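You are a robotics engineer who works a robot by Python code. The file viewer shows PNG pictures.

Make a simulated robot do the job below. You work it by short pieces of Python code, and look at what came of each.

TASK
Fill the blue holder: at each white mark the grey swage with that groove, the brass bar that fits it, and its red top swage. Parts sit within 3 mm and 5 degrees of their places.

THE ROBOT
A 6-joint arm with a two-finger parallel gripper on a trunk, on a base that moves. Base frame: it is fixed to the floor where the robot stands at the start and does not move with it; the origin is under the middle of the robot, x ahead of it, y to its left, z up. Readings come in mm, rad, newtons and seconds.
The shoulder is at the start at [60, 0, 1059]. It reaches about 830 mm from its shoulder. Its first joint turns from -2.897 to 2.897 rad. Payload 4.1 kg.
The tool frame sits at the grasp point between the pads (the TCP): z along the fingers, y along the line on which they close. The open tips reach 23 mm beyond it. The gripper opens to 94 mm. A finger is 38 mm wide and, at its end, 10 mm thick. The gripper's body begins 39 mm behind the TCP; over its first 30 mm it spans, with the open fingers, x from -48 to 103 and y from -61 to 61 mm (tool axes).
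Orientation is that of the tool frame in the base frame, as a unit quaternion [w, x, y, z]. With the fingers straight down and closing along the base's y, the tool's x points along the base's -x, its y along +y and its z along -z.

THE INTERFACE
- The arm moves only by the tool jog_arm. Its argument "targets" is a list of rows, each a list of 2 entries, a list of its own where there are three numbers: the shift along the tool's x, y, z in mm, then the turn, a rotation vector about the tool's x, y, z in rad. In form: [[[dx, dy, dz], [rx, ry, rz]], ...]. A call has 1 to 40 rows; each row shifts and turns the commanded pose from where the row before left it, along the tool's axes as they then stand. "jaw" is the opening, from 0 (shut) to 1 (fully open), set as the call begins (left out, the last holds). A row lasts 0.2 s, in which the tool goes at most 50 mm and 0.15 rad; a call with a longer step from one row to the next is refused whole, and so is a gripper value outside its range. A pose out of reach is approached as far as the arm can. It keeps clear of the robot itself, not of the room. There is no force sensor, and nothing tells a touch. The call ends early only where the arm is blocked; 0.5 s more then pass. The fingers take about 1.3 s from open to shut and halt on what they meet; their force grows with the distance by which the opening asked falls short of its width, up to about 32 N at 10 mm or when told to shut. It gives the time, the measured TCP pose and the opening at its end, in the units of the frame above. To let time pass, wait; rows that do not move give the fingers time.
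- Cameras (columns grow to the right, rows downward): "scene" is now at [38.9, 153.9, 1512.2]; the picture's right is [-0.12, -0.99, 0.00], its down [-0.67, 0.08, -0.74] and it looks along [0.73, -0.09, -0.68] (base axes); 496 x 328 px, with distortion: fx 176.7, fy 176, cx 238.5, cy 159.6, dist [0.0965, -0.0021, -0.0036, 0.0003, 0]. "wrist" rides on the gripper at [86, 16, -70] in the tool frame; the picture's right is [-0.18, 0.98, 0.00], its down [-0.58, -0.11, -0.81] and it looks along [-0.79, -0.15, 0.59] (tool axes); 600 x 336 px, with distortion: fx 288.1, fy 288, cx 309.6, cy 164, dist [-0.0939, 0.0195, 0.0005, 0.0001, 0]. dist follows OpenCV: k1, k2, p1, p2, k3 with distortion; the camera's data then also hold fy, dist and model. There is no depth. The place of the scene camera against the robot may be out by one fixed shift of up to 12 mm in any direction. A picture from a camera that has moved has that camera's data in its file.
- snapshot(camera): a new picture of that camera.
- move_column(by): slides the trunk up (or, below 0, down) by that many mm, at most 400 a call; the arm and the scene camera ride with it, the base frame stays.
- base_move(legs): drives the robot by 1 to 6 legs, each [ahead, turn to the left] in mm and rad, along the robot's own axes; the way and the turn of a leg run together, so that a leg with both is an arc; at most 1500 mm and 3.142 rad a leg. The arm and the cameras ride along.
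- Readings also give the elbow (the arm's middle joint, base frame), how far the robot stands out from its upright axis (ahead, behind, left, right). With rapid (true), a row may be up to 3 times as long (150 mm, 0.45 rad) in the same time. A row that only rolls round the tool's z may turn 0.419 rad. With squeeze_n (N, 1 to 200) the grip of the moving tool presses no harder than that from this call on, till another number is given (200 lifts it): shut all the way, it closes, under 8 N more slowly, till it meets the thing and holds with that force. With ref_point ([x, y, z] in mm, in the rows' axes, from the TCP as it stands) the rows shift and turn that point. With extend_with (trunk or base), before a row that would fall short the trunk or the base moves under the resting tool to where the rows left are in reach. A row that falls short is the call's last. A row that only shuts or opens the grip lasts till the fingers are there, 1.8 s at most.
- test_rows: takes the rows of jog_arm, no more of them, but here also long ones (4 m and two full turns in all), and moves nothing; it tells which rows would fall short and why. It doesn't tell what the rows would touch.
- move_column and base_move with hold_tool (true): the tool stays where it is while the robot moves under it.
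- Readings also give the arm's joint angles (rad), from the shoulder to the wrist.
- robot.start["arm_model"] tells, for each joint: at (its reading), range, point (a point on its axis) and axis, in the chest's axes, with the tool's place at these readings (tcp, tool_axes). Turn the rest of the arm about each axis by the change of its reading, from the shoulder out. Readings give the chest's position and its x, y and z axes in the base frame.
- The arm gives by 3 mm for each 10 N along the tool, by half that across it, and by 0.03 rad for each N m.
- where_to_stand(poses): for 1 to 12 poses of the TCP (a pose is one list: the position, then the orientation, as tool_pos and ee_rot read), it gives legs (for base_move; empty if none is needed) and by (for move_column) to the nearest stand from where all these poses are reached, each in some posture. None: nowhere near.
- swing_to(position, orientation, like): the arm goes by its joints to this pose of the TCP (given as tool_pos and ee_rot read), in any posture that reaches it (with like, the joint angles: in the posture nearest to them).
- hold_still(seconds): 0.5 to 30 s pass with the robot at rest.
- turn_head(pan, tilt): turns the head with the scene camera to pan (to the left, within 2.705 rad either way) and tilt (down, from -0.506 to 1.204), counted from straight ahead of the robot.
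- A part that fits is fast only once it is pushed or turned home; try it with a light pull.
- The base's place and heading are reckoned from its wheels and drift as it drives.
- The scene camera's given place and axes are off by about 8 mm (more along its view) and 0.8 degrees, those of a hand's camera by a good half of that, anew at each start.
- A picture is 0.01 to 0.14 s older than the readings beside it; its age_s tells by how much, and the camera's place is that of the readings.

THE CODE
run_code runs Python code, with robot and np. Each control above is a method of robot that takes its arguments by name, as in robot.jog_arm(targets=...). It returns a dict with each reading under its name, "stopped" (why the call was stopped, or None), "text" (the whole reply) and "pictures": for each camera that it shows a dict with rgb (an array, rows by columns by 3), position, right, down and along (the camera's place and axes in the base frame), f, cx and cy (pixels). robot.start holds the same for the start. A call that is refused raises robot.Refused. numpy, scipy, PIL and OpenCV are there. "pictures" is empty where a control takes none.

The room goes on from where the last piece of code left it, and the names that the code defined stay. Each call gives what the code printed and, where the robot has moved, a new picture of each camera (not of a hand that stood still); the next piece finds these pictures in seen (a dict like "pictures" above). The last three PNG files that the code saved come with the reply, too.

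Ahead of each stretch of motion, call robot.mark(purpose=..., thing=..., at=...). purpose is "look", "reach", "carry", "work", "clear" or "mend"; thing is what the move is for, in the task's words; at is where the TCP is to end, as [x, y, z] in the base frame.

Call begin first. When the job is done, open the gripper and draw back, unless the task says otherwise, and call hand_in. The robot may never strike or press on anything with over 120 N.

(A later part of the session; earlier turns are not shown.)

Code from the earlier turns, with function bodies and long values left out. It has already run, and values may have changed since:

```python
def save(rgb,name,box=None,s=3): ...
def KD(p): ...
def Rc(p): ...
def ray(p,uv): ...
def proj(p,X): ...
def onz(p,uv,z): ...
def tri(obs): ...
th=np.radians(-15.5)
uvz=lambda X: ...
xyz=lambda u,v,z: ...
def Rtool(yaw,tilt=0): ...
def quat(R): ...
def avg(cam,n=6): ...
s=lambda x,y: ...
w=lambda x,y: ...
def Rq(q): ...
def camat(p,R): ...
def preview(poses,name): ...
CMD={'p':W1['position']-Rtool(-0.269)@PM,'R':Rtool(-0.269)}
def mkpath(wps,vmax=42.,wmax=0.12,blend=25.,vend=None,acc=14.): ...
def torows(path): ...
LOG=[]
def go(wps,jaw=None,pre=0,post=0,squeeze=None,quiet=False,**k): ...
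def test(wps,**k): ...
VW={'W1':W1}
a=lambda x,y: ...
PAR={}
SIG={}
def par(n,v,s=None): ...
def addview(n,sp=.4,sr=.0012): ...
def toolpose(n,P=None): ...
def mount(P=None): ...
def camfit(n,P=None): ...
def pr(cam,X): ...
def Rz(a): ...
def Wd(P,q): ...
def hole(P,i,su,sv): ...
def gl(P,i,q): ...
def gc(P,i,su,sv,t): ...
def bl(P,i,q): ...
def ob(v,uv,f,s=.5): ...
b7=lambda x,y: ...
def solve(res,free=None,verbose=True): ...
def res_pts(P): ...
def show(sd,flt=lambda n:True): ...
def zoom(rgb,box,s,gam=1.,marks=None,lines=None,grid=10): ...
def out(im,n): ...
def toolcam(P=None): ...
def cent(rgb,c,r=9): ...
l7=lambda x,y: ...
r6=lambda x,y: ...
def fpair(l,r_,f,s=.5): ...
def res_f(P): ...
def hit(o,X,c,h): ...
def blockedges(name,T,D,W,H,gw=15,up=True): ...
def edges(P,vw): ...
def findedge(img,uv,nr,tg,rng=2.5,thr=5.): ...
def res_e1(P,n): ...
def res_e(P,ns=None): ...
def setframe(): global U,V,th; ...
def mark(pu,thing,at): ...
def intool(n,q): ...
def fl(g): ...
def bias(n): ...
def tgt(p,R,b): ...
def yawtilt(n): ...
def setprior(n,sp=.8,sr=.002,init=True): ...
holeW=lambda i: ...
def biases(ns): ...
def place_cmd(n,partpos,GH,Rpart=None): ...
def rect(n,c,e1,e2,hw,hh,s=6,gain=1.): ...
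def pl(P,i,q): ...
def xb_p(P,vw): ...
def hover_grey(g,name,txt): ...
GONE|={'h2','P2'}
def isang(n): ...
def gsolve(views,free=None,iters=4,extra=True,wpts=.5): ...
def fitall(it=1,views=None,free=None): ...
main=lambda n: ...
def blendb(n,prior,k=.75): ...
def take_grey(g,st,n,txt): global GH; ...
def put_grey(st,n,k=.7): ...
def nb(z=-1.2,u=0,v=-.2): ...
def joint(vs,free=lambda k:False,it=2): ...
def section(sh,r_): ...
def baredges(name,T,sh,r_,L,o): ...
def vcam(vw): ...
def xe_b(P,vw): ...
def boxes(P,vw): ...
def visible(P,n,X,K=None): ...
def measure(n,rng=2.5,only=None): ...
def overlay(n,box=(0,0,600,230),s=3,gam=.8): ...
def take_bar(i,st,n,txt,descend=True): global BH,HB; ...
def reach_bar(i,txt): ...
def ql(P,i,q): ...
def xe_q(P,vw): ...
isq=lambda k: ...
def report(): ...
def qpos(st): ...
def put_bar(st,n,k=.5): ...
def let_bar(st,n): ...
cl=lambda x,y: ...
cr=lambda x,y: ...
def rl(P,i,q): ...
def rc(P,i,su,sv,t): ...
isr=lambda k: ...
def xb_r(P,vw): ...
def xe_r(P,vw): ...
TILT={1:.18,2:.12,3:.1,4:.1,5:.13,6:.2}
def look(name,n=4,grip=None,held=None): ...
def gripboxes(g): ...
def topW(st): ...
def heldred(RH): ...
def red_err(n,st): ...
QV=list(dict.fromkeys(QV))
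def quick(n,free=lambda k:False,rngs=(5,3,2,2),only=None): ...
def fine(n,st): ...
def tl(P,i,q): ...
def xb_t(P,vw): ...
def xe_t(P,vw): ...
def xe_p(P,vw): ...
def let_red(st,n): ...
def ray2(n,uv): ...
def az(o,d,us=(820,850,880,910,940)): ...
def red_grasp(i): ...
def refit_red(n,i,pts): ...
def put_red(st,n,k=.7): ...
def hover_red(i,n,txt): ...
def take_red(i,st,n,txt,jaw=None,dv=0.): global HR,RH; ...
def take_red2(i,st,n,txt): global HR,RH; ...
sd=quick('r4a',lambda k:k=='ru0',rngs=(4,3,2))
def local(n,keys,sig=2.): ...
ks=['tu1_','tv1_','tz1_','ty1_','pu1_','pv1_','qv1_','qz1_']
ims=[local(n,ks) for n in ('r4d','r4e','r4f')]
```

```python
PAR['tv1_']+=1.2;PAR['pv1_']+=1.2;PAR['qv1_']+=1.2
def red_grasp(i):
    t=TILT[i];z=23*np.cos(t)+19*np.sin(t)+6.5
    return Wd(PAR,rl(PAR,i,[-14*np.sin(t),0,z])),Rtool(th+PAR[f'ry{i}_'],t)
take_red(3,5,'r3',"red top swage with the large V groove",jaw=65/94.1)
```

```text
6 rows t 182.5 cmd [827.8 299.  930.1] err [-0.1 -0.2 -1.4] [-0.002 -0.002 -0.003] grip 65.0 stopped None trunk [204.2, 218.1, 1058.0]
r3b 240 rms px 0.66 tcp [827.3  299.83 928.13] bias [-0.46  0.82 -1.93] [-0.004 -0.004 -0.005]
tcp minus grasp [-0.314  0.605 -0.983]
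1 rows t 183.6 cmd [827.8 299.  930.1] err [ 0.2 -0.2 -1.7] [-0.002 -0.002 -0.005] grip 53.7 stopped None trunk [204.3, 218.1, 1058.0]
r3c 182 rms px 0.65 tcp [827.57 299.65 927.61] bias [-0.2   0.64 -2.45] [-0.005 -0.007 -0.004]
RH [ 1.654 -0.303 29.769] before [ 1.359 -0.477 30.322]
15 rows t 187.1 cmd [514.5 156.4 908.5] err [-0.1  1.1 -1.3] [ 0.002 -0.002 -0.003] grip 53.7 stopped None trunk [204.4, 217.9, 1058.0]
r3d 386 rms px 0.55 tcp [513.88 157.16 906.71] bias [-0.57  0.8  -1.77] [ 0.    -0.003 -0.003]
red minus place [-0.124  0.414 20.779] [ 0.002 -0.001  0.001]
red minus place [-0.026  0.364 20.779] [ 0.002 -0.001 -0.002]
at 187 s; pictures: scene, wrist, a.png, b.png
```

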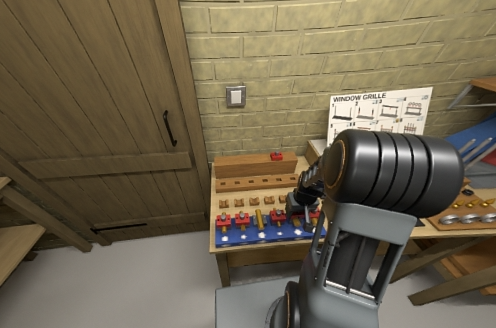

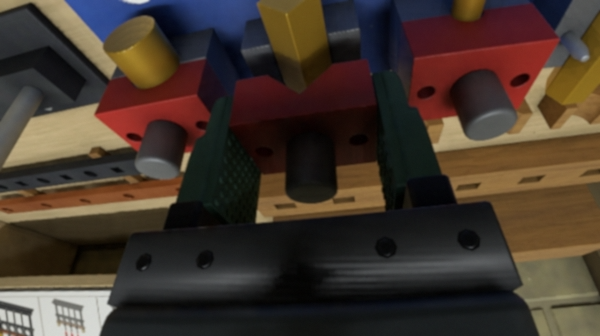

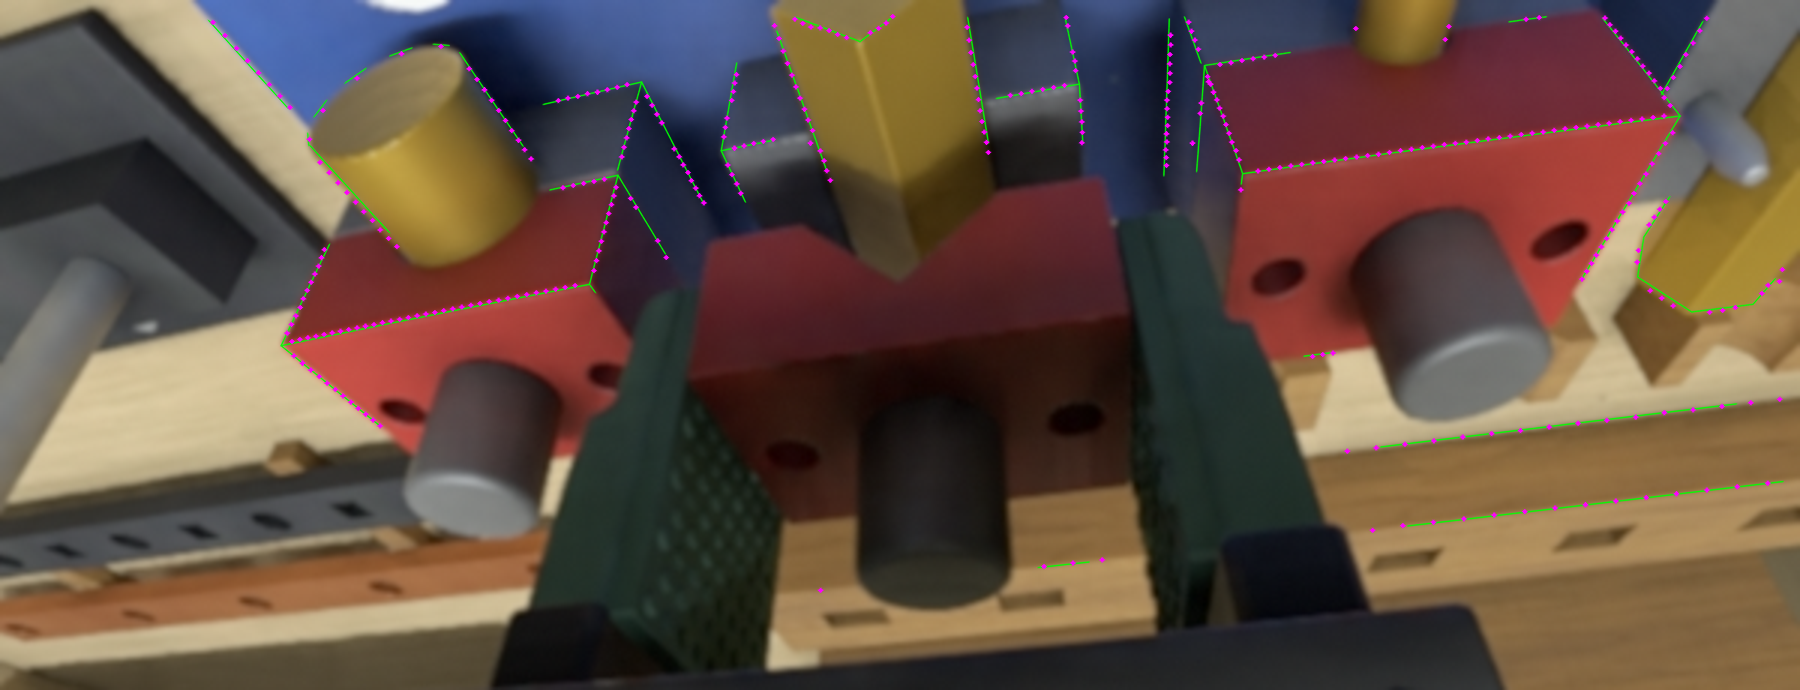

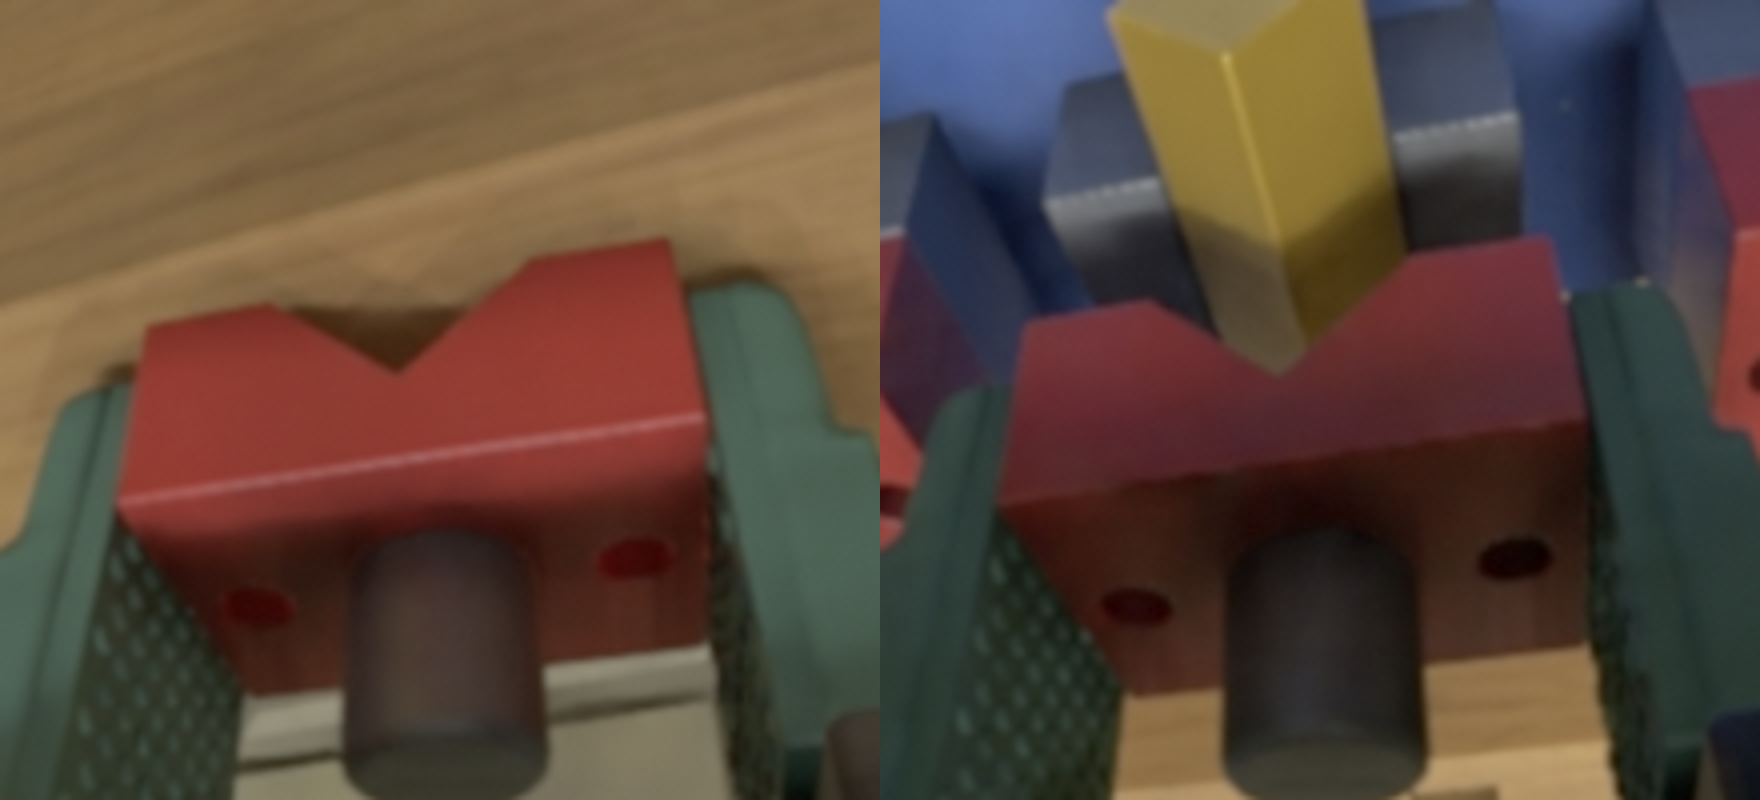

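```python
def let_red(st,n):
    mark("clear","red top swage",CMD['p']+[0,0,54])
    go([],jaw=58/94.1,pre=1);GONE.add(f'T{st}');look(n+'f')
    quick(n+'f',lambda k:k in(f'tu{st}_',f'tv{st}_',f'tz{st}_',f'ty{st}_'));QV.append(n+'f')
    print('red - grey top',(tl(PAR,st,[0,0,0])-pl(PAR,st,[0,0,PAR['H']])).round(2),round(PAR[f'ty{st}_'],4));out(overlay(n+'f'),'c.png')
if put_red(5,'r3'):
    let_red(5,'r3');hover_red(5,'r5',"red top swage with the hexagon groove")
```

```text
red minus place [-0.124  0.414 20.779] [ 0.002 -0.001  0.001]
red minus place [-0.026  0.364 20.779] [ 0.002 -0.001 -0.002]
4 rows t 188.2 cmd [514.5 156.1 887.9] err [ 1.1 -0.  -0.6] [ 0.002 -0.002 -0.003] grip 53.7 stopped None trunk [204.3, 218.1, 1058.0]
r3e 423 rms px 0.71 tcp [514.52 157.16 886.91] bias [ 0.01  1.07 -1.  ] [-0.001 -0.003 -0.003]
red minus place [0.504 0.379 0.974] [ 0.001 -0.001  0.   ]
1 rows t 189.0 cmd [514.5 156.1 887.9] err [ 1.1  1.1 -1.8] [ 0.    -0.001 -0.003] grip 57.6 stopped None trunk [204.2, 218.1, 1058.0]
r3f 478 rms px 0.72 tcp [514.71 157.16 885.7 ] bias [ 0.2   1.07 -2.21] [-0.003 -0.001 -0.004]
red - grey top [ 0.38 -0.    0.92] -0.0004
12 rows t 191.8 cmd [797.6 156.4 976.9] err [-0.2 -0.3 -2.1] [-0.004  0.002  0.002] grip 57.6 stopped None trunk [204.2, 218.0, 1058.0]
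r5a 117 rms px 0.49 tcp [796.57 155.45 973.8 ] bias [-1.06 -0.91 -3.1 ] [-0.004  0.     0.003]
r5a 117 rms px 0.45 tcp [796.67 155.66 973.82] bias [-0.96 -0.71 -3.08] [-0.004  0.     0.003]
ru5_=825.21±0.15  rv5_=156.78±0.43  ry5_=-0.003238±0.0035
tcp minus grasp [-26.73   -1.126  44.222]
at 192 s; pictures: scene, wrist, b.png, c.png, a.png
```

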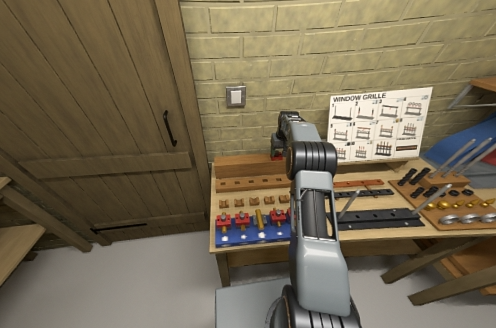

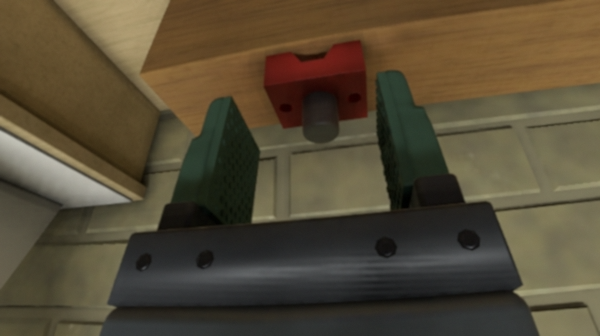

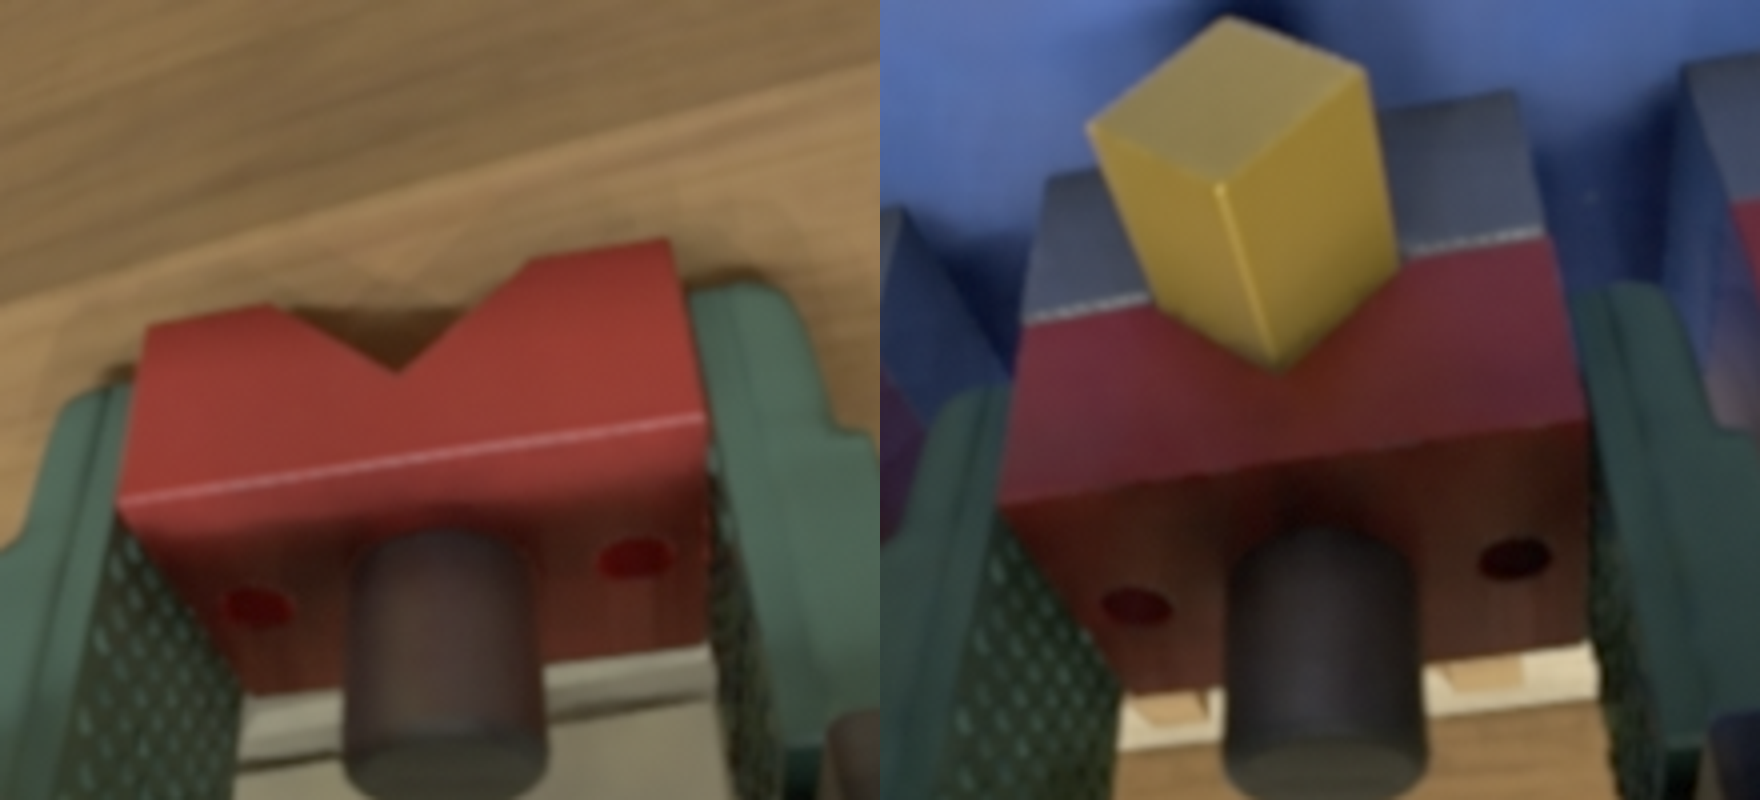

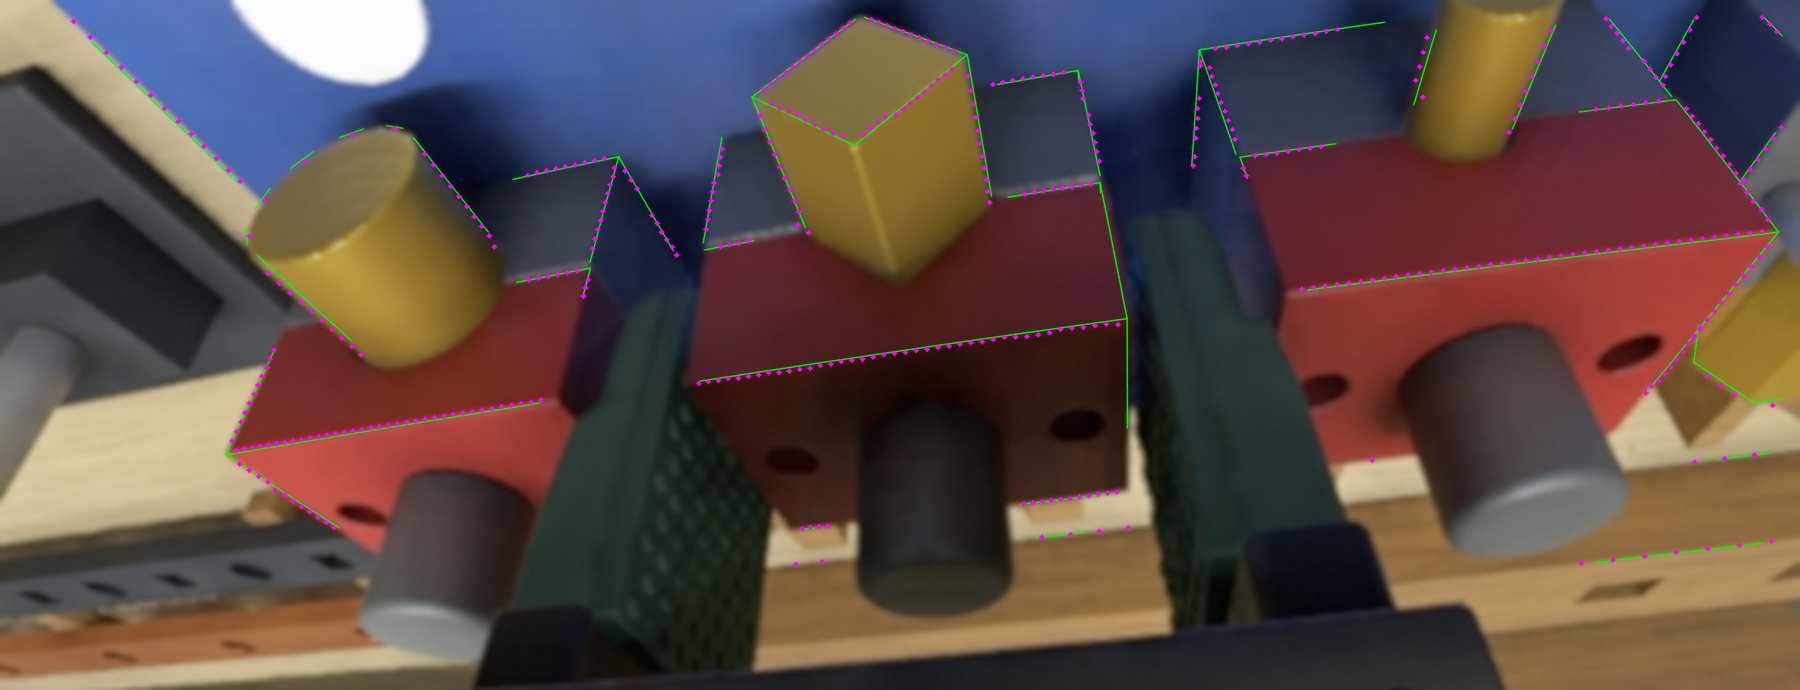

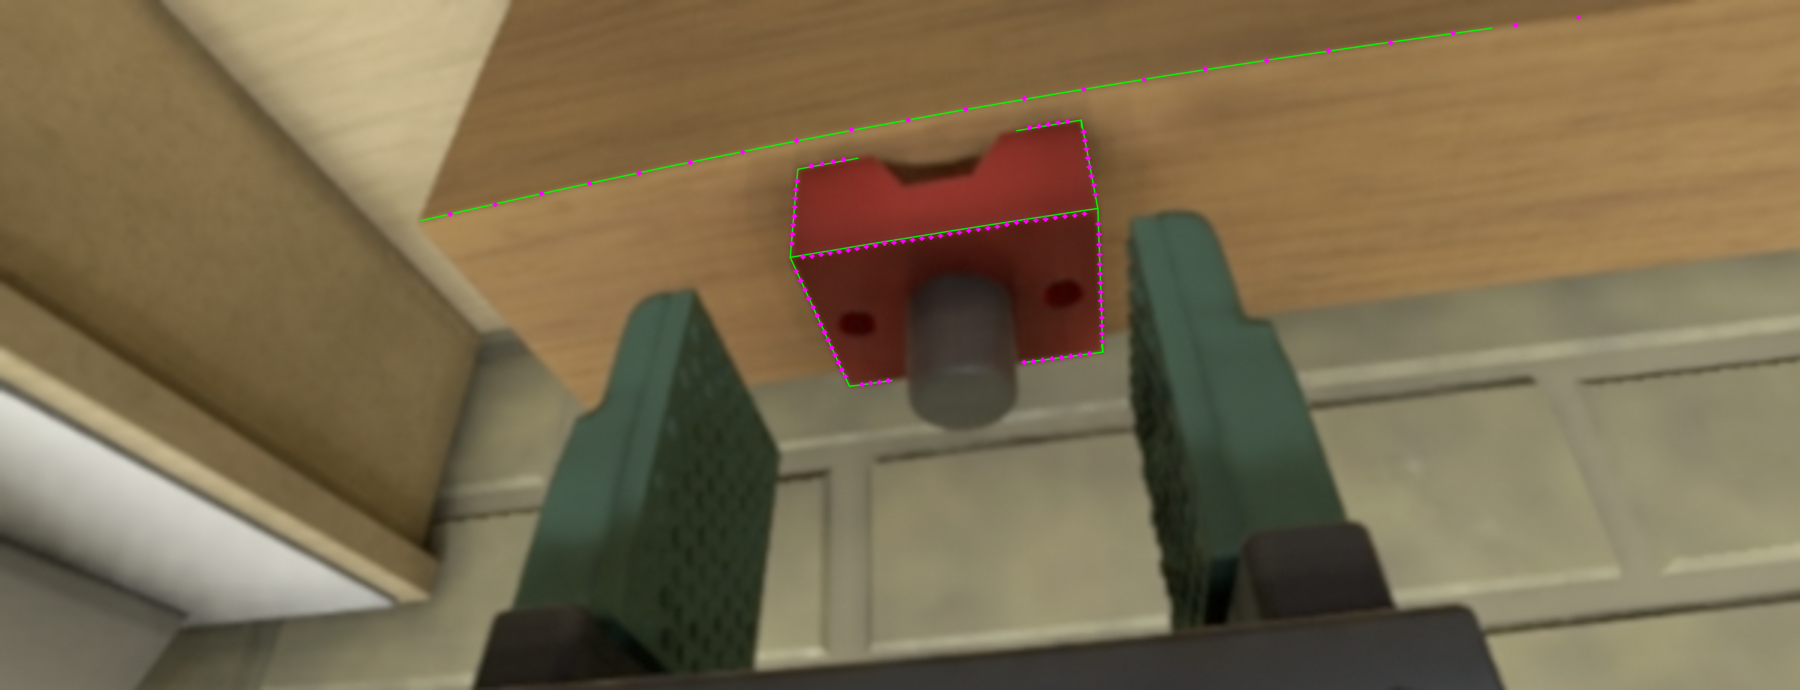

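```python
MB=xyz(-.4,.3,-1.8)
take_red(5,3,'r5',"red top swage with the hexagon groove",jaw=65/94.1)
```

```text
6 rows t 193.5 cmd [824.2 157.1 932.2] err [ 1.9 -1.9 -0.1] [-0.006  0.002  0.001] grip 64.8 stopped None trunk [204.2, 218.1, 1058.0]
r5b 145 rms px 0.71 tcp [824.99 155.83 930.99] bias [ 0.83 -1.3  -1.24] [-0.005  0.002  0.003]
tcp minus grasp [ 1.594 -0.951  1.391]
1 rows t 194.7 cmd [824.2 157.1 932.2] err [ 2.1 -2.1 -0.3] [ 0.002 -0.001  0.004] grip 53.7 stopped None trunk [204.3, 218.0, 1058.0]
r5c 104 rms px 0.95 tcp [825.14 156.89 930.72] bias [ 0.98 -0.25 -1.51] [-0.003  0.     0.001]
RH [ 4.194 -0.096 32.622] before [ 4.028  1.03  32.913]
15 rows t 198.1 cmd [515.1 299.8 911.6] err [ 0.6  0.6 -2.2] [ 0.002 -0.     0.002] grip 53.7 stopped None trunk [204.4, 218.0, 1058.0]
r5d 490 rms px 0.68 tcp [515.25 300.83 908.8 ] bias [ 0.13  1.07 -2.82] [-0.001 -0.001  0.001]
red minus place [ 0.098  1.473 19.755] [ 0.002 -0.002  0.001]
red minus place [-0.02   1.319 19.755] [ 0.002 -0.002 -0.005]
at 198 s; pictures: scene, wrist, a.png, b.png
```

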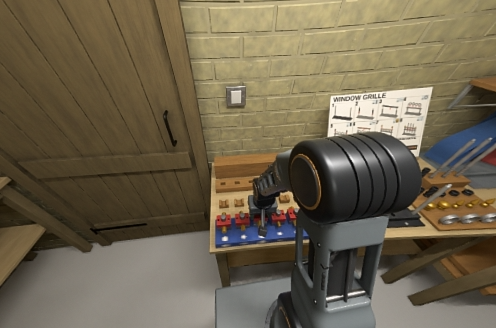

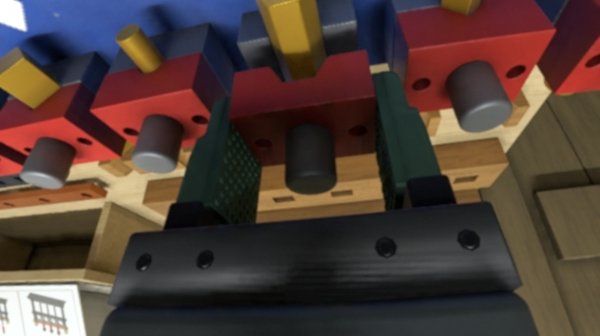

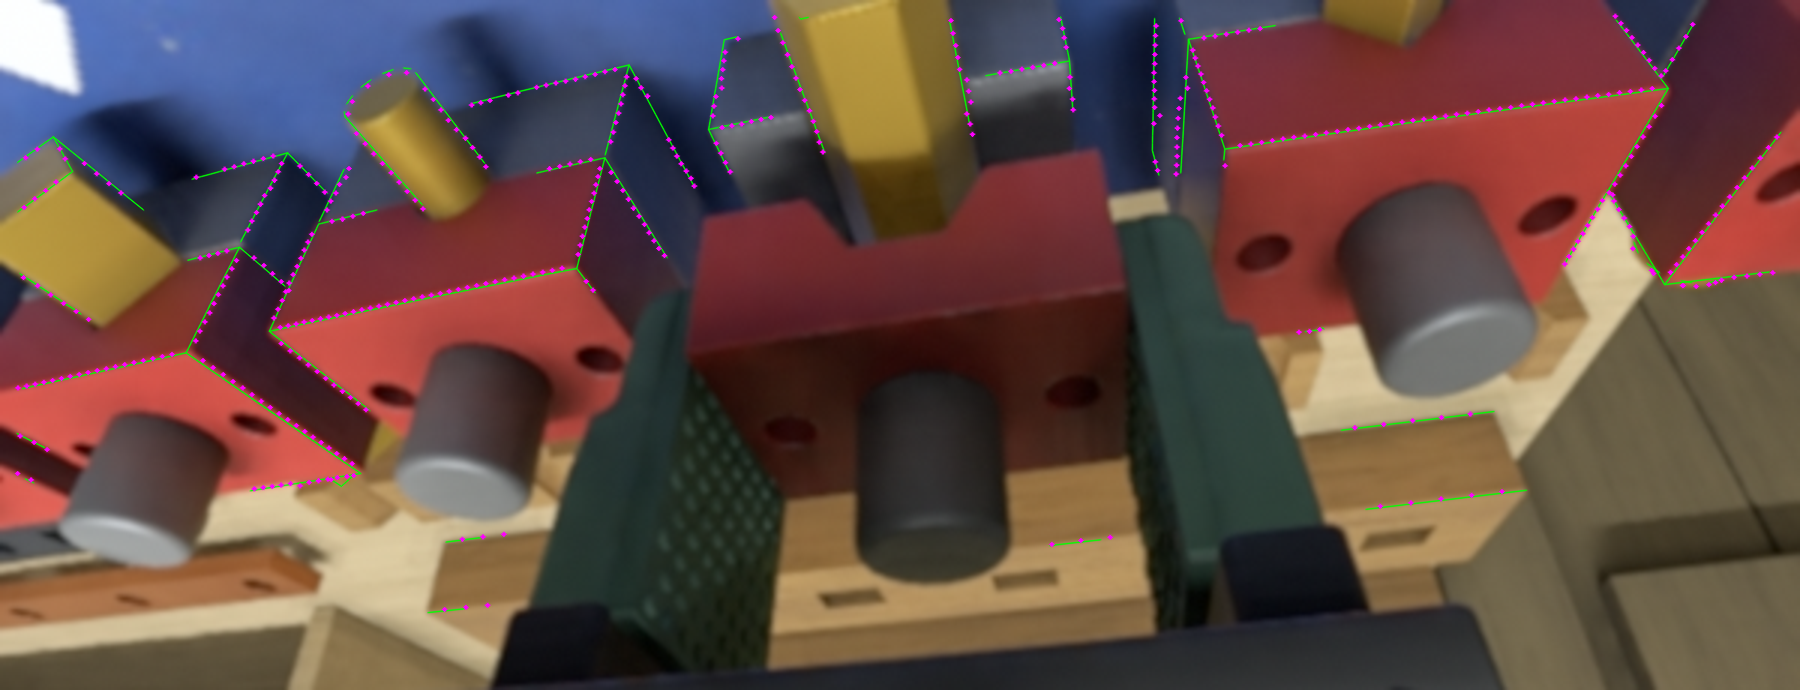

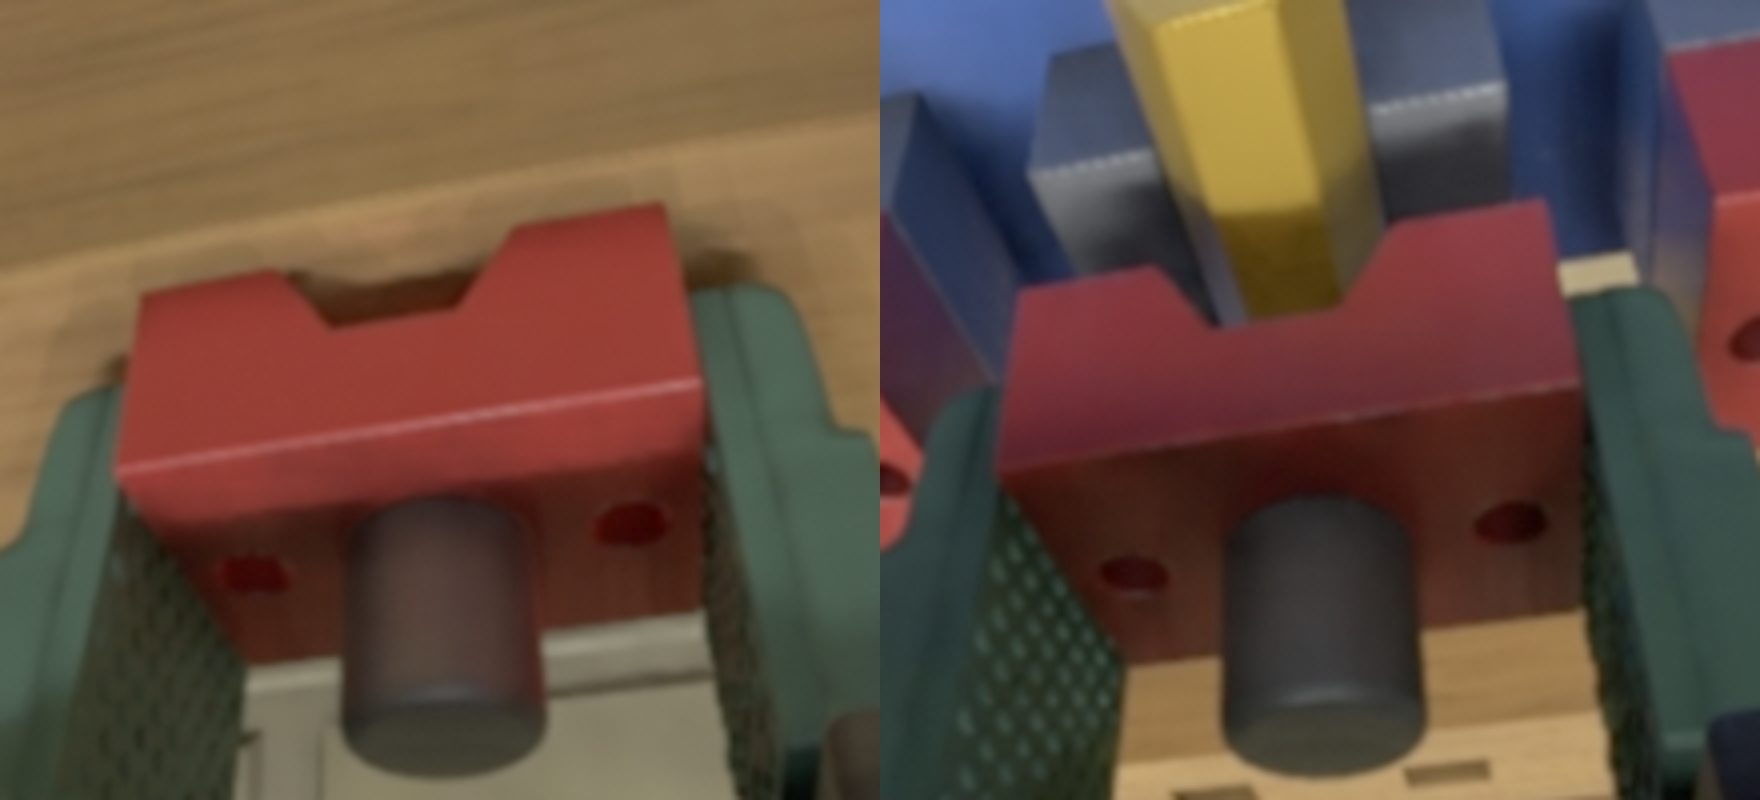

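```python
if put_red(3,'r5',.85):
    let_red(3,'r5')
def prev2(poses):
    ims=[]
    for p,R in poses:
        pm,rm=mount();cam=(p+R@pm,R@rm);Ls=[]
        for i in range(1,7):
            Ls.append(pr(cam,Wd(PAR,pl(PAR,i,[[-19.5,-27,0],[-19.5,27,0],[-19.5,27,46],[-19.5,-27,46],[-19.5,-27,0]]))))
            Ls.append(pr(cam,Wd(PAR,pl(PAR,i,[[-54,0,0],[-40,0,23],[40,0,23]]))))
        ims.append(zoom(VW['A']['rgb'],(0,0,600,240),1,lines=Ls))
    out(np.vstack([np.hstack(ims[i:i+2]) for i in range(0,len(ims),2)]),'a.png')
prev2([(xyz(450,265,1000),Rtool(th,.1)),(xyz(450,270,1030),Rtool(th,.0)),(xyz(440,280,1010),Rtool(th,.05)),(xyz(460,275,1060),Rtool(th,-.1))])
```

```text
red minus place [ 0.098  1.473 19.755] [ 0.002 -0.002  0.001]
red minus place [-0.02   1.319 19.755] [ 0.002 -0.002 -0.005]
4 rows t 199.3 cmd [515.1 298.6 892.1] err [ 0.8 -0.5 -0.7] [ 0.002 -0.     0.002] grip 53.7 stopped None trunk [204.4, 218.0, 1058.0]
r5e 495 rms px 0.67 tcp [514.87 298.94 890.56] bias [-0.21  0.37 -1.51] [ 0.001 -0.     0.002]
red minus place [-0.302 -0.382  1.515] [ 0.003 -0.001  0.002]
1 rows t 200.1 cmd [515.1 298.6 892.1] err [ 1.1 -0.4 -0.8] [ 0.002 -0.     0.002] grip 57.7 stopped None trunk [204.3, 218.1, 1058.0]
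r5f 595 rms px 0.67 tcp [515.12 299.07 890.46] bias [ 0.04  0.5  -1.61] [ 0.001 -0.002  0.001]
red - grey top [-0.27 -0.19  0.94] -0.0053
at 200 s; pictures: scene, wrist, b.png, c.png, a.png
```

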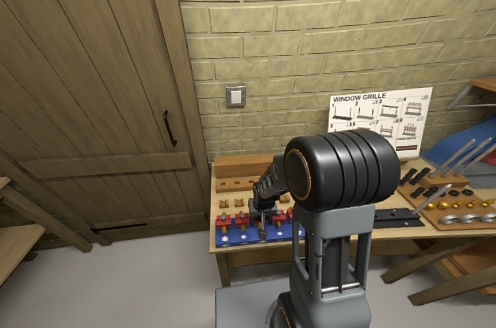

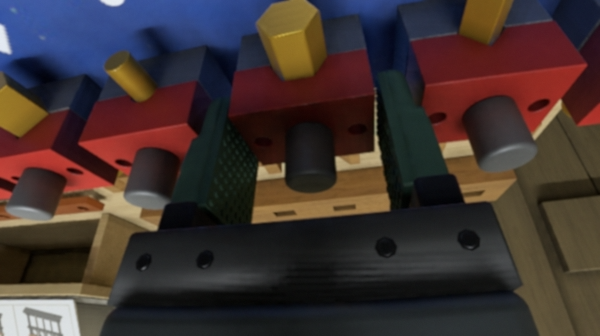

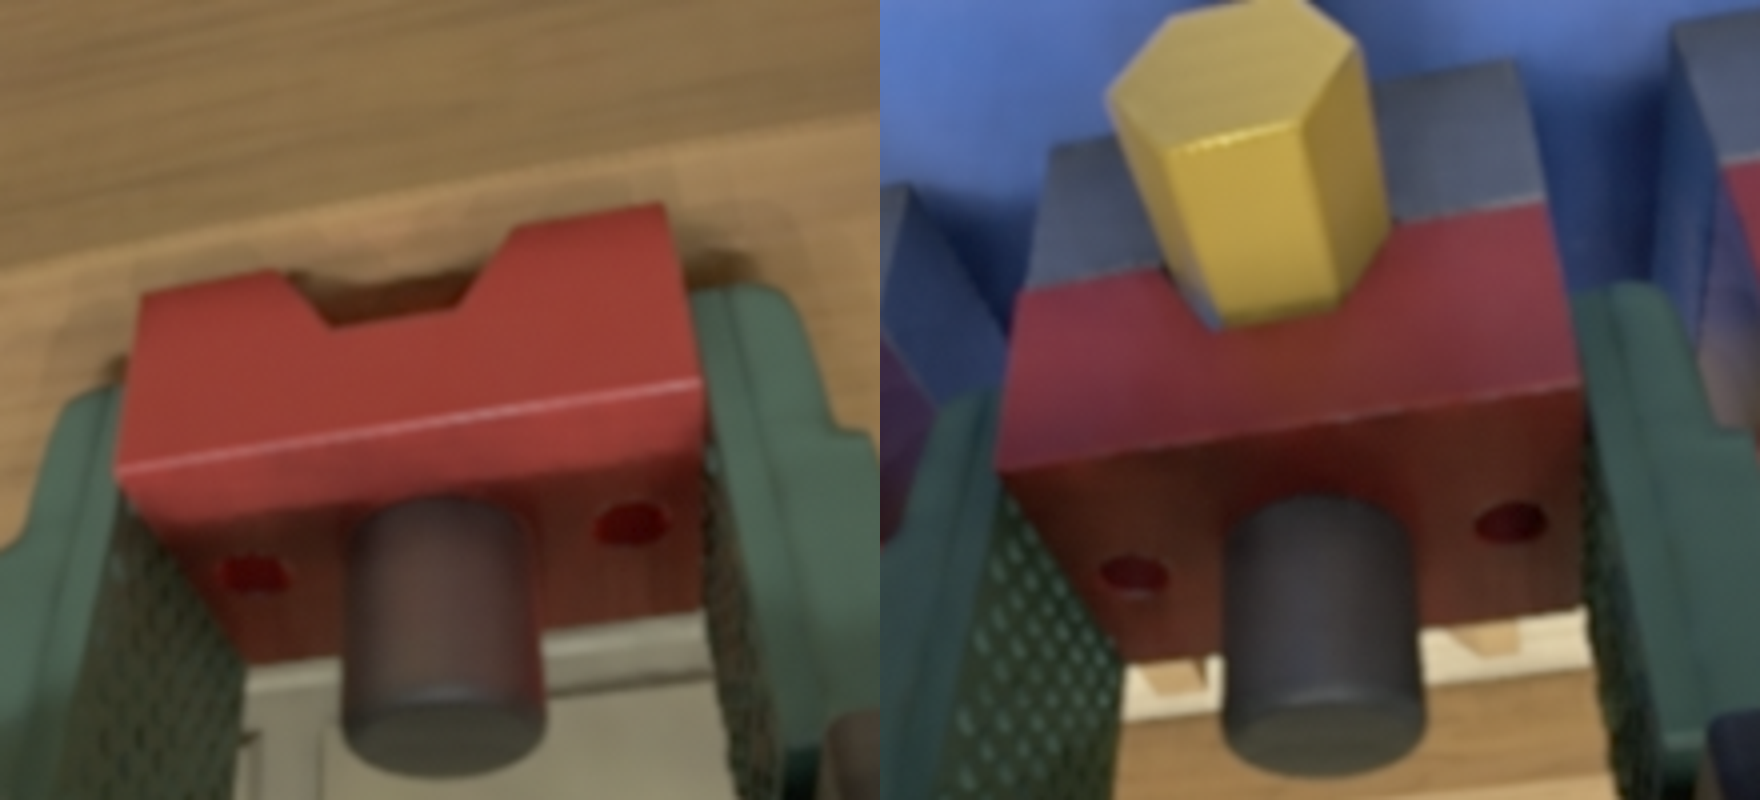

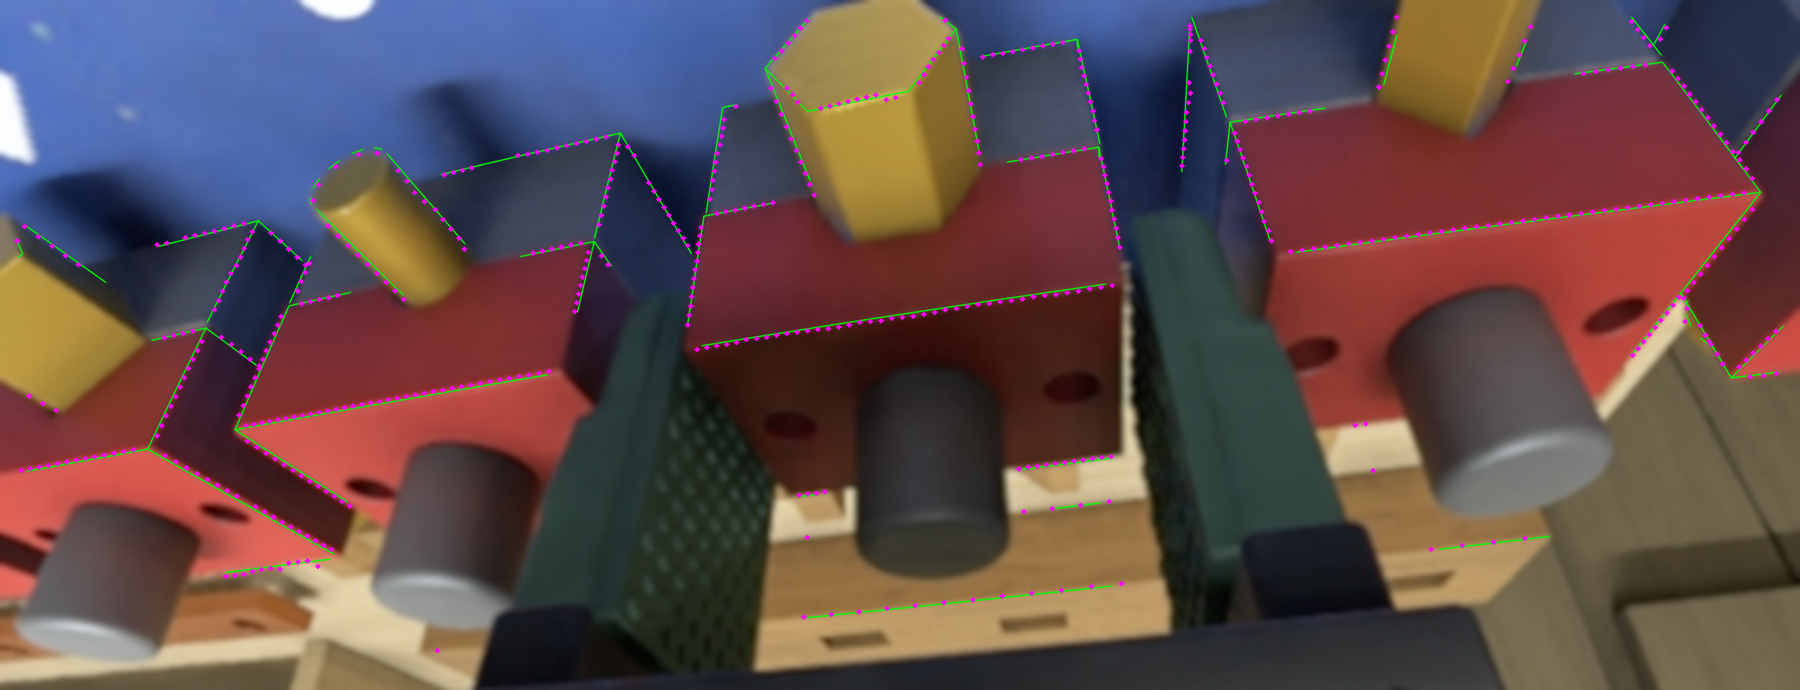

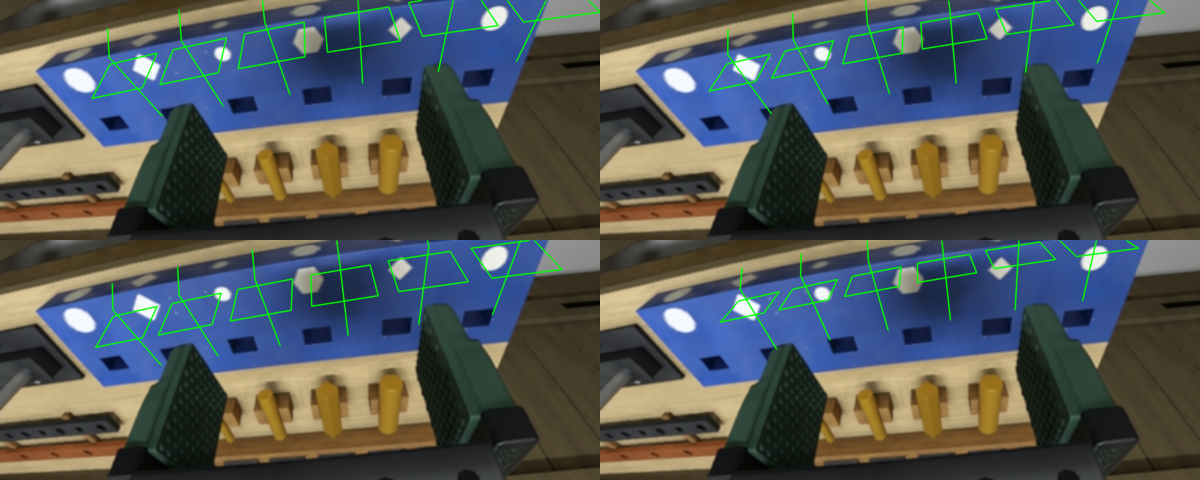

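```python
F=xyz(447,285,1015);mark("clear","filled blue holder",F)
go([(CMD['p']+[0,0,50],CMD['R'],16)])
go([(F,Rtool(th,-.06))],jaw=1)
look('Z',n=10);quick('Z')
ks=[f'{a_}{i}_' for i in range(1,7) for a_ in('pu','pv','py','qu','qv','qy','tu','tv','tz','ty')]
for k in ks: SIG[k]=(PAR[k],.03 if k[1]=='y' else 2.)
vs=['Z','r5f','r5e','r5d']
for _ in range(2):
    for k in vs: measure(k,2.)
    sd=gsolve(vs,lambda k:'.' in k or k in ks,extra=False,iters=3)
for i in range(1,7):
    h=np.array(hole(PAR,i,0,0))
    print(i,'grey',(pl(PAR,i,[0,0,0])-h)[:2].round(1),round(np.degrees(PAR[f'py{i}_']),1),'bar',(ql(PAR,i,[0,0,-PAR['H']])-h).round(1),round(np.degrees(PAR[f'qy{i}_']),1),'+-',round(sd[f'qu{i}_'],2),'red',(tl(PAR,i,[0,0,-PAR['H']])-h).round(1),round(np.degrees(PAR[f'ty{i}_']),1))
out(zoom(VW['Z']['rgb'],(30,0,590,170),3,.8),'a.png');out(overlay('Z',(30,0,590,170),3),'b.png')
save(avg('scene')['rgb'],'c.png',(200,130,400,260),6)
```

```text
4 rows t 201.4 cmd [515.1 298.6 942.1] err [ 1.5 -0.5 -0.6] [0.001 0.002 0.002] grip 57.7 stopped None trunk [204.3, 218.1, 1058.0]
5 rows t 202.8 cmd [ 447.  285. 1015.] err [-0.3  0.1 -1.4] [ 0.002 -0.007 -0.001] grip 93.5 stopped None trunk [204.2, 218.1, 1058.0]
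Z 543 rms px 0.58 tcp [ 447.34  286.19 1014.12] bias [ 0.34  1.19 -0.88] [-0.001 -0.007 -0.001]
1 grey [0.4 1.2] -0.7 bar [ 1.7  1.3 -0.2] -1.5 +- 0.25 red [-0.4  1.3  1.2] -0.8
2 grey [ 0.1 -0.4] -0.0 bar [ 1.  -0.1  0.2] 1.2 +- 0.22 red [-0.2 -0.4  1.1] -0.1
3 grey [0.9 0. ] 0.1 bar [ 0.9 -0.   0.3] -0.2 +- 0.14 red [ 0.2 -0.3  1.2] -0.3
4 grey [ 1.1 -0.6] -0.1 bar [ 3.2 -0.8  0.2] -0.5 +- 0.12 red [ 0.4 -0.5  1.2] 0.0
5 grey [ 0.5 -1.4] -1.0 bar [ 1.  -1.  -0.2] 0.3 +- 0.13 red [ 1.2 -0.6  0.9] -0.4
6 grey [-0.  -2.1] -1.7 bar [ 1.  -1.7 -0.4] -0.0 +- 0.23 red [ 0.8 -1.5  0.4] -0.8
at 203 s; pictures: scene, wrist, a.png, b.png, c.png
```

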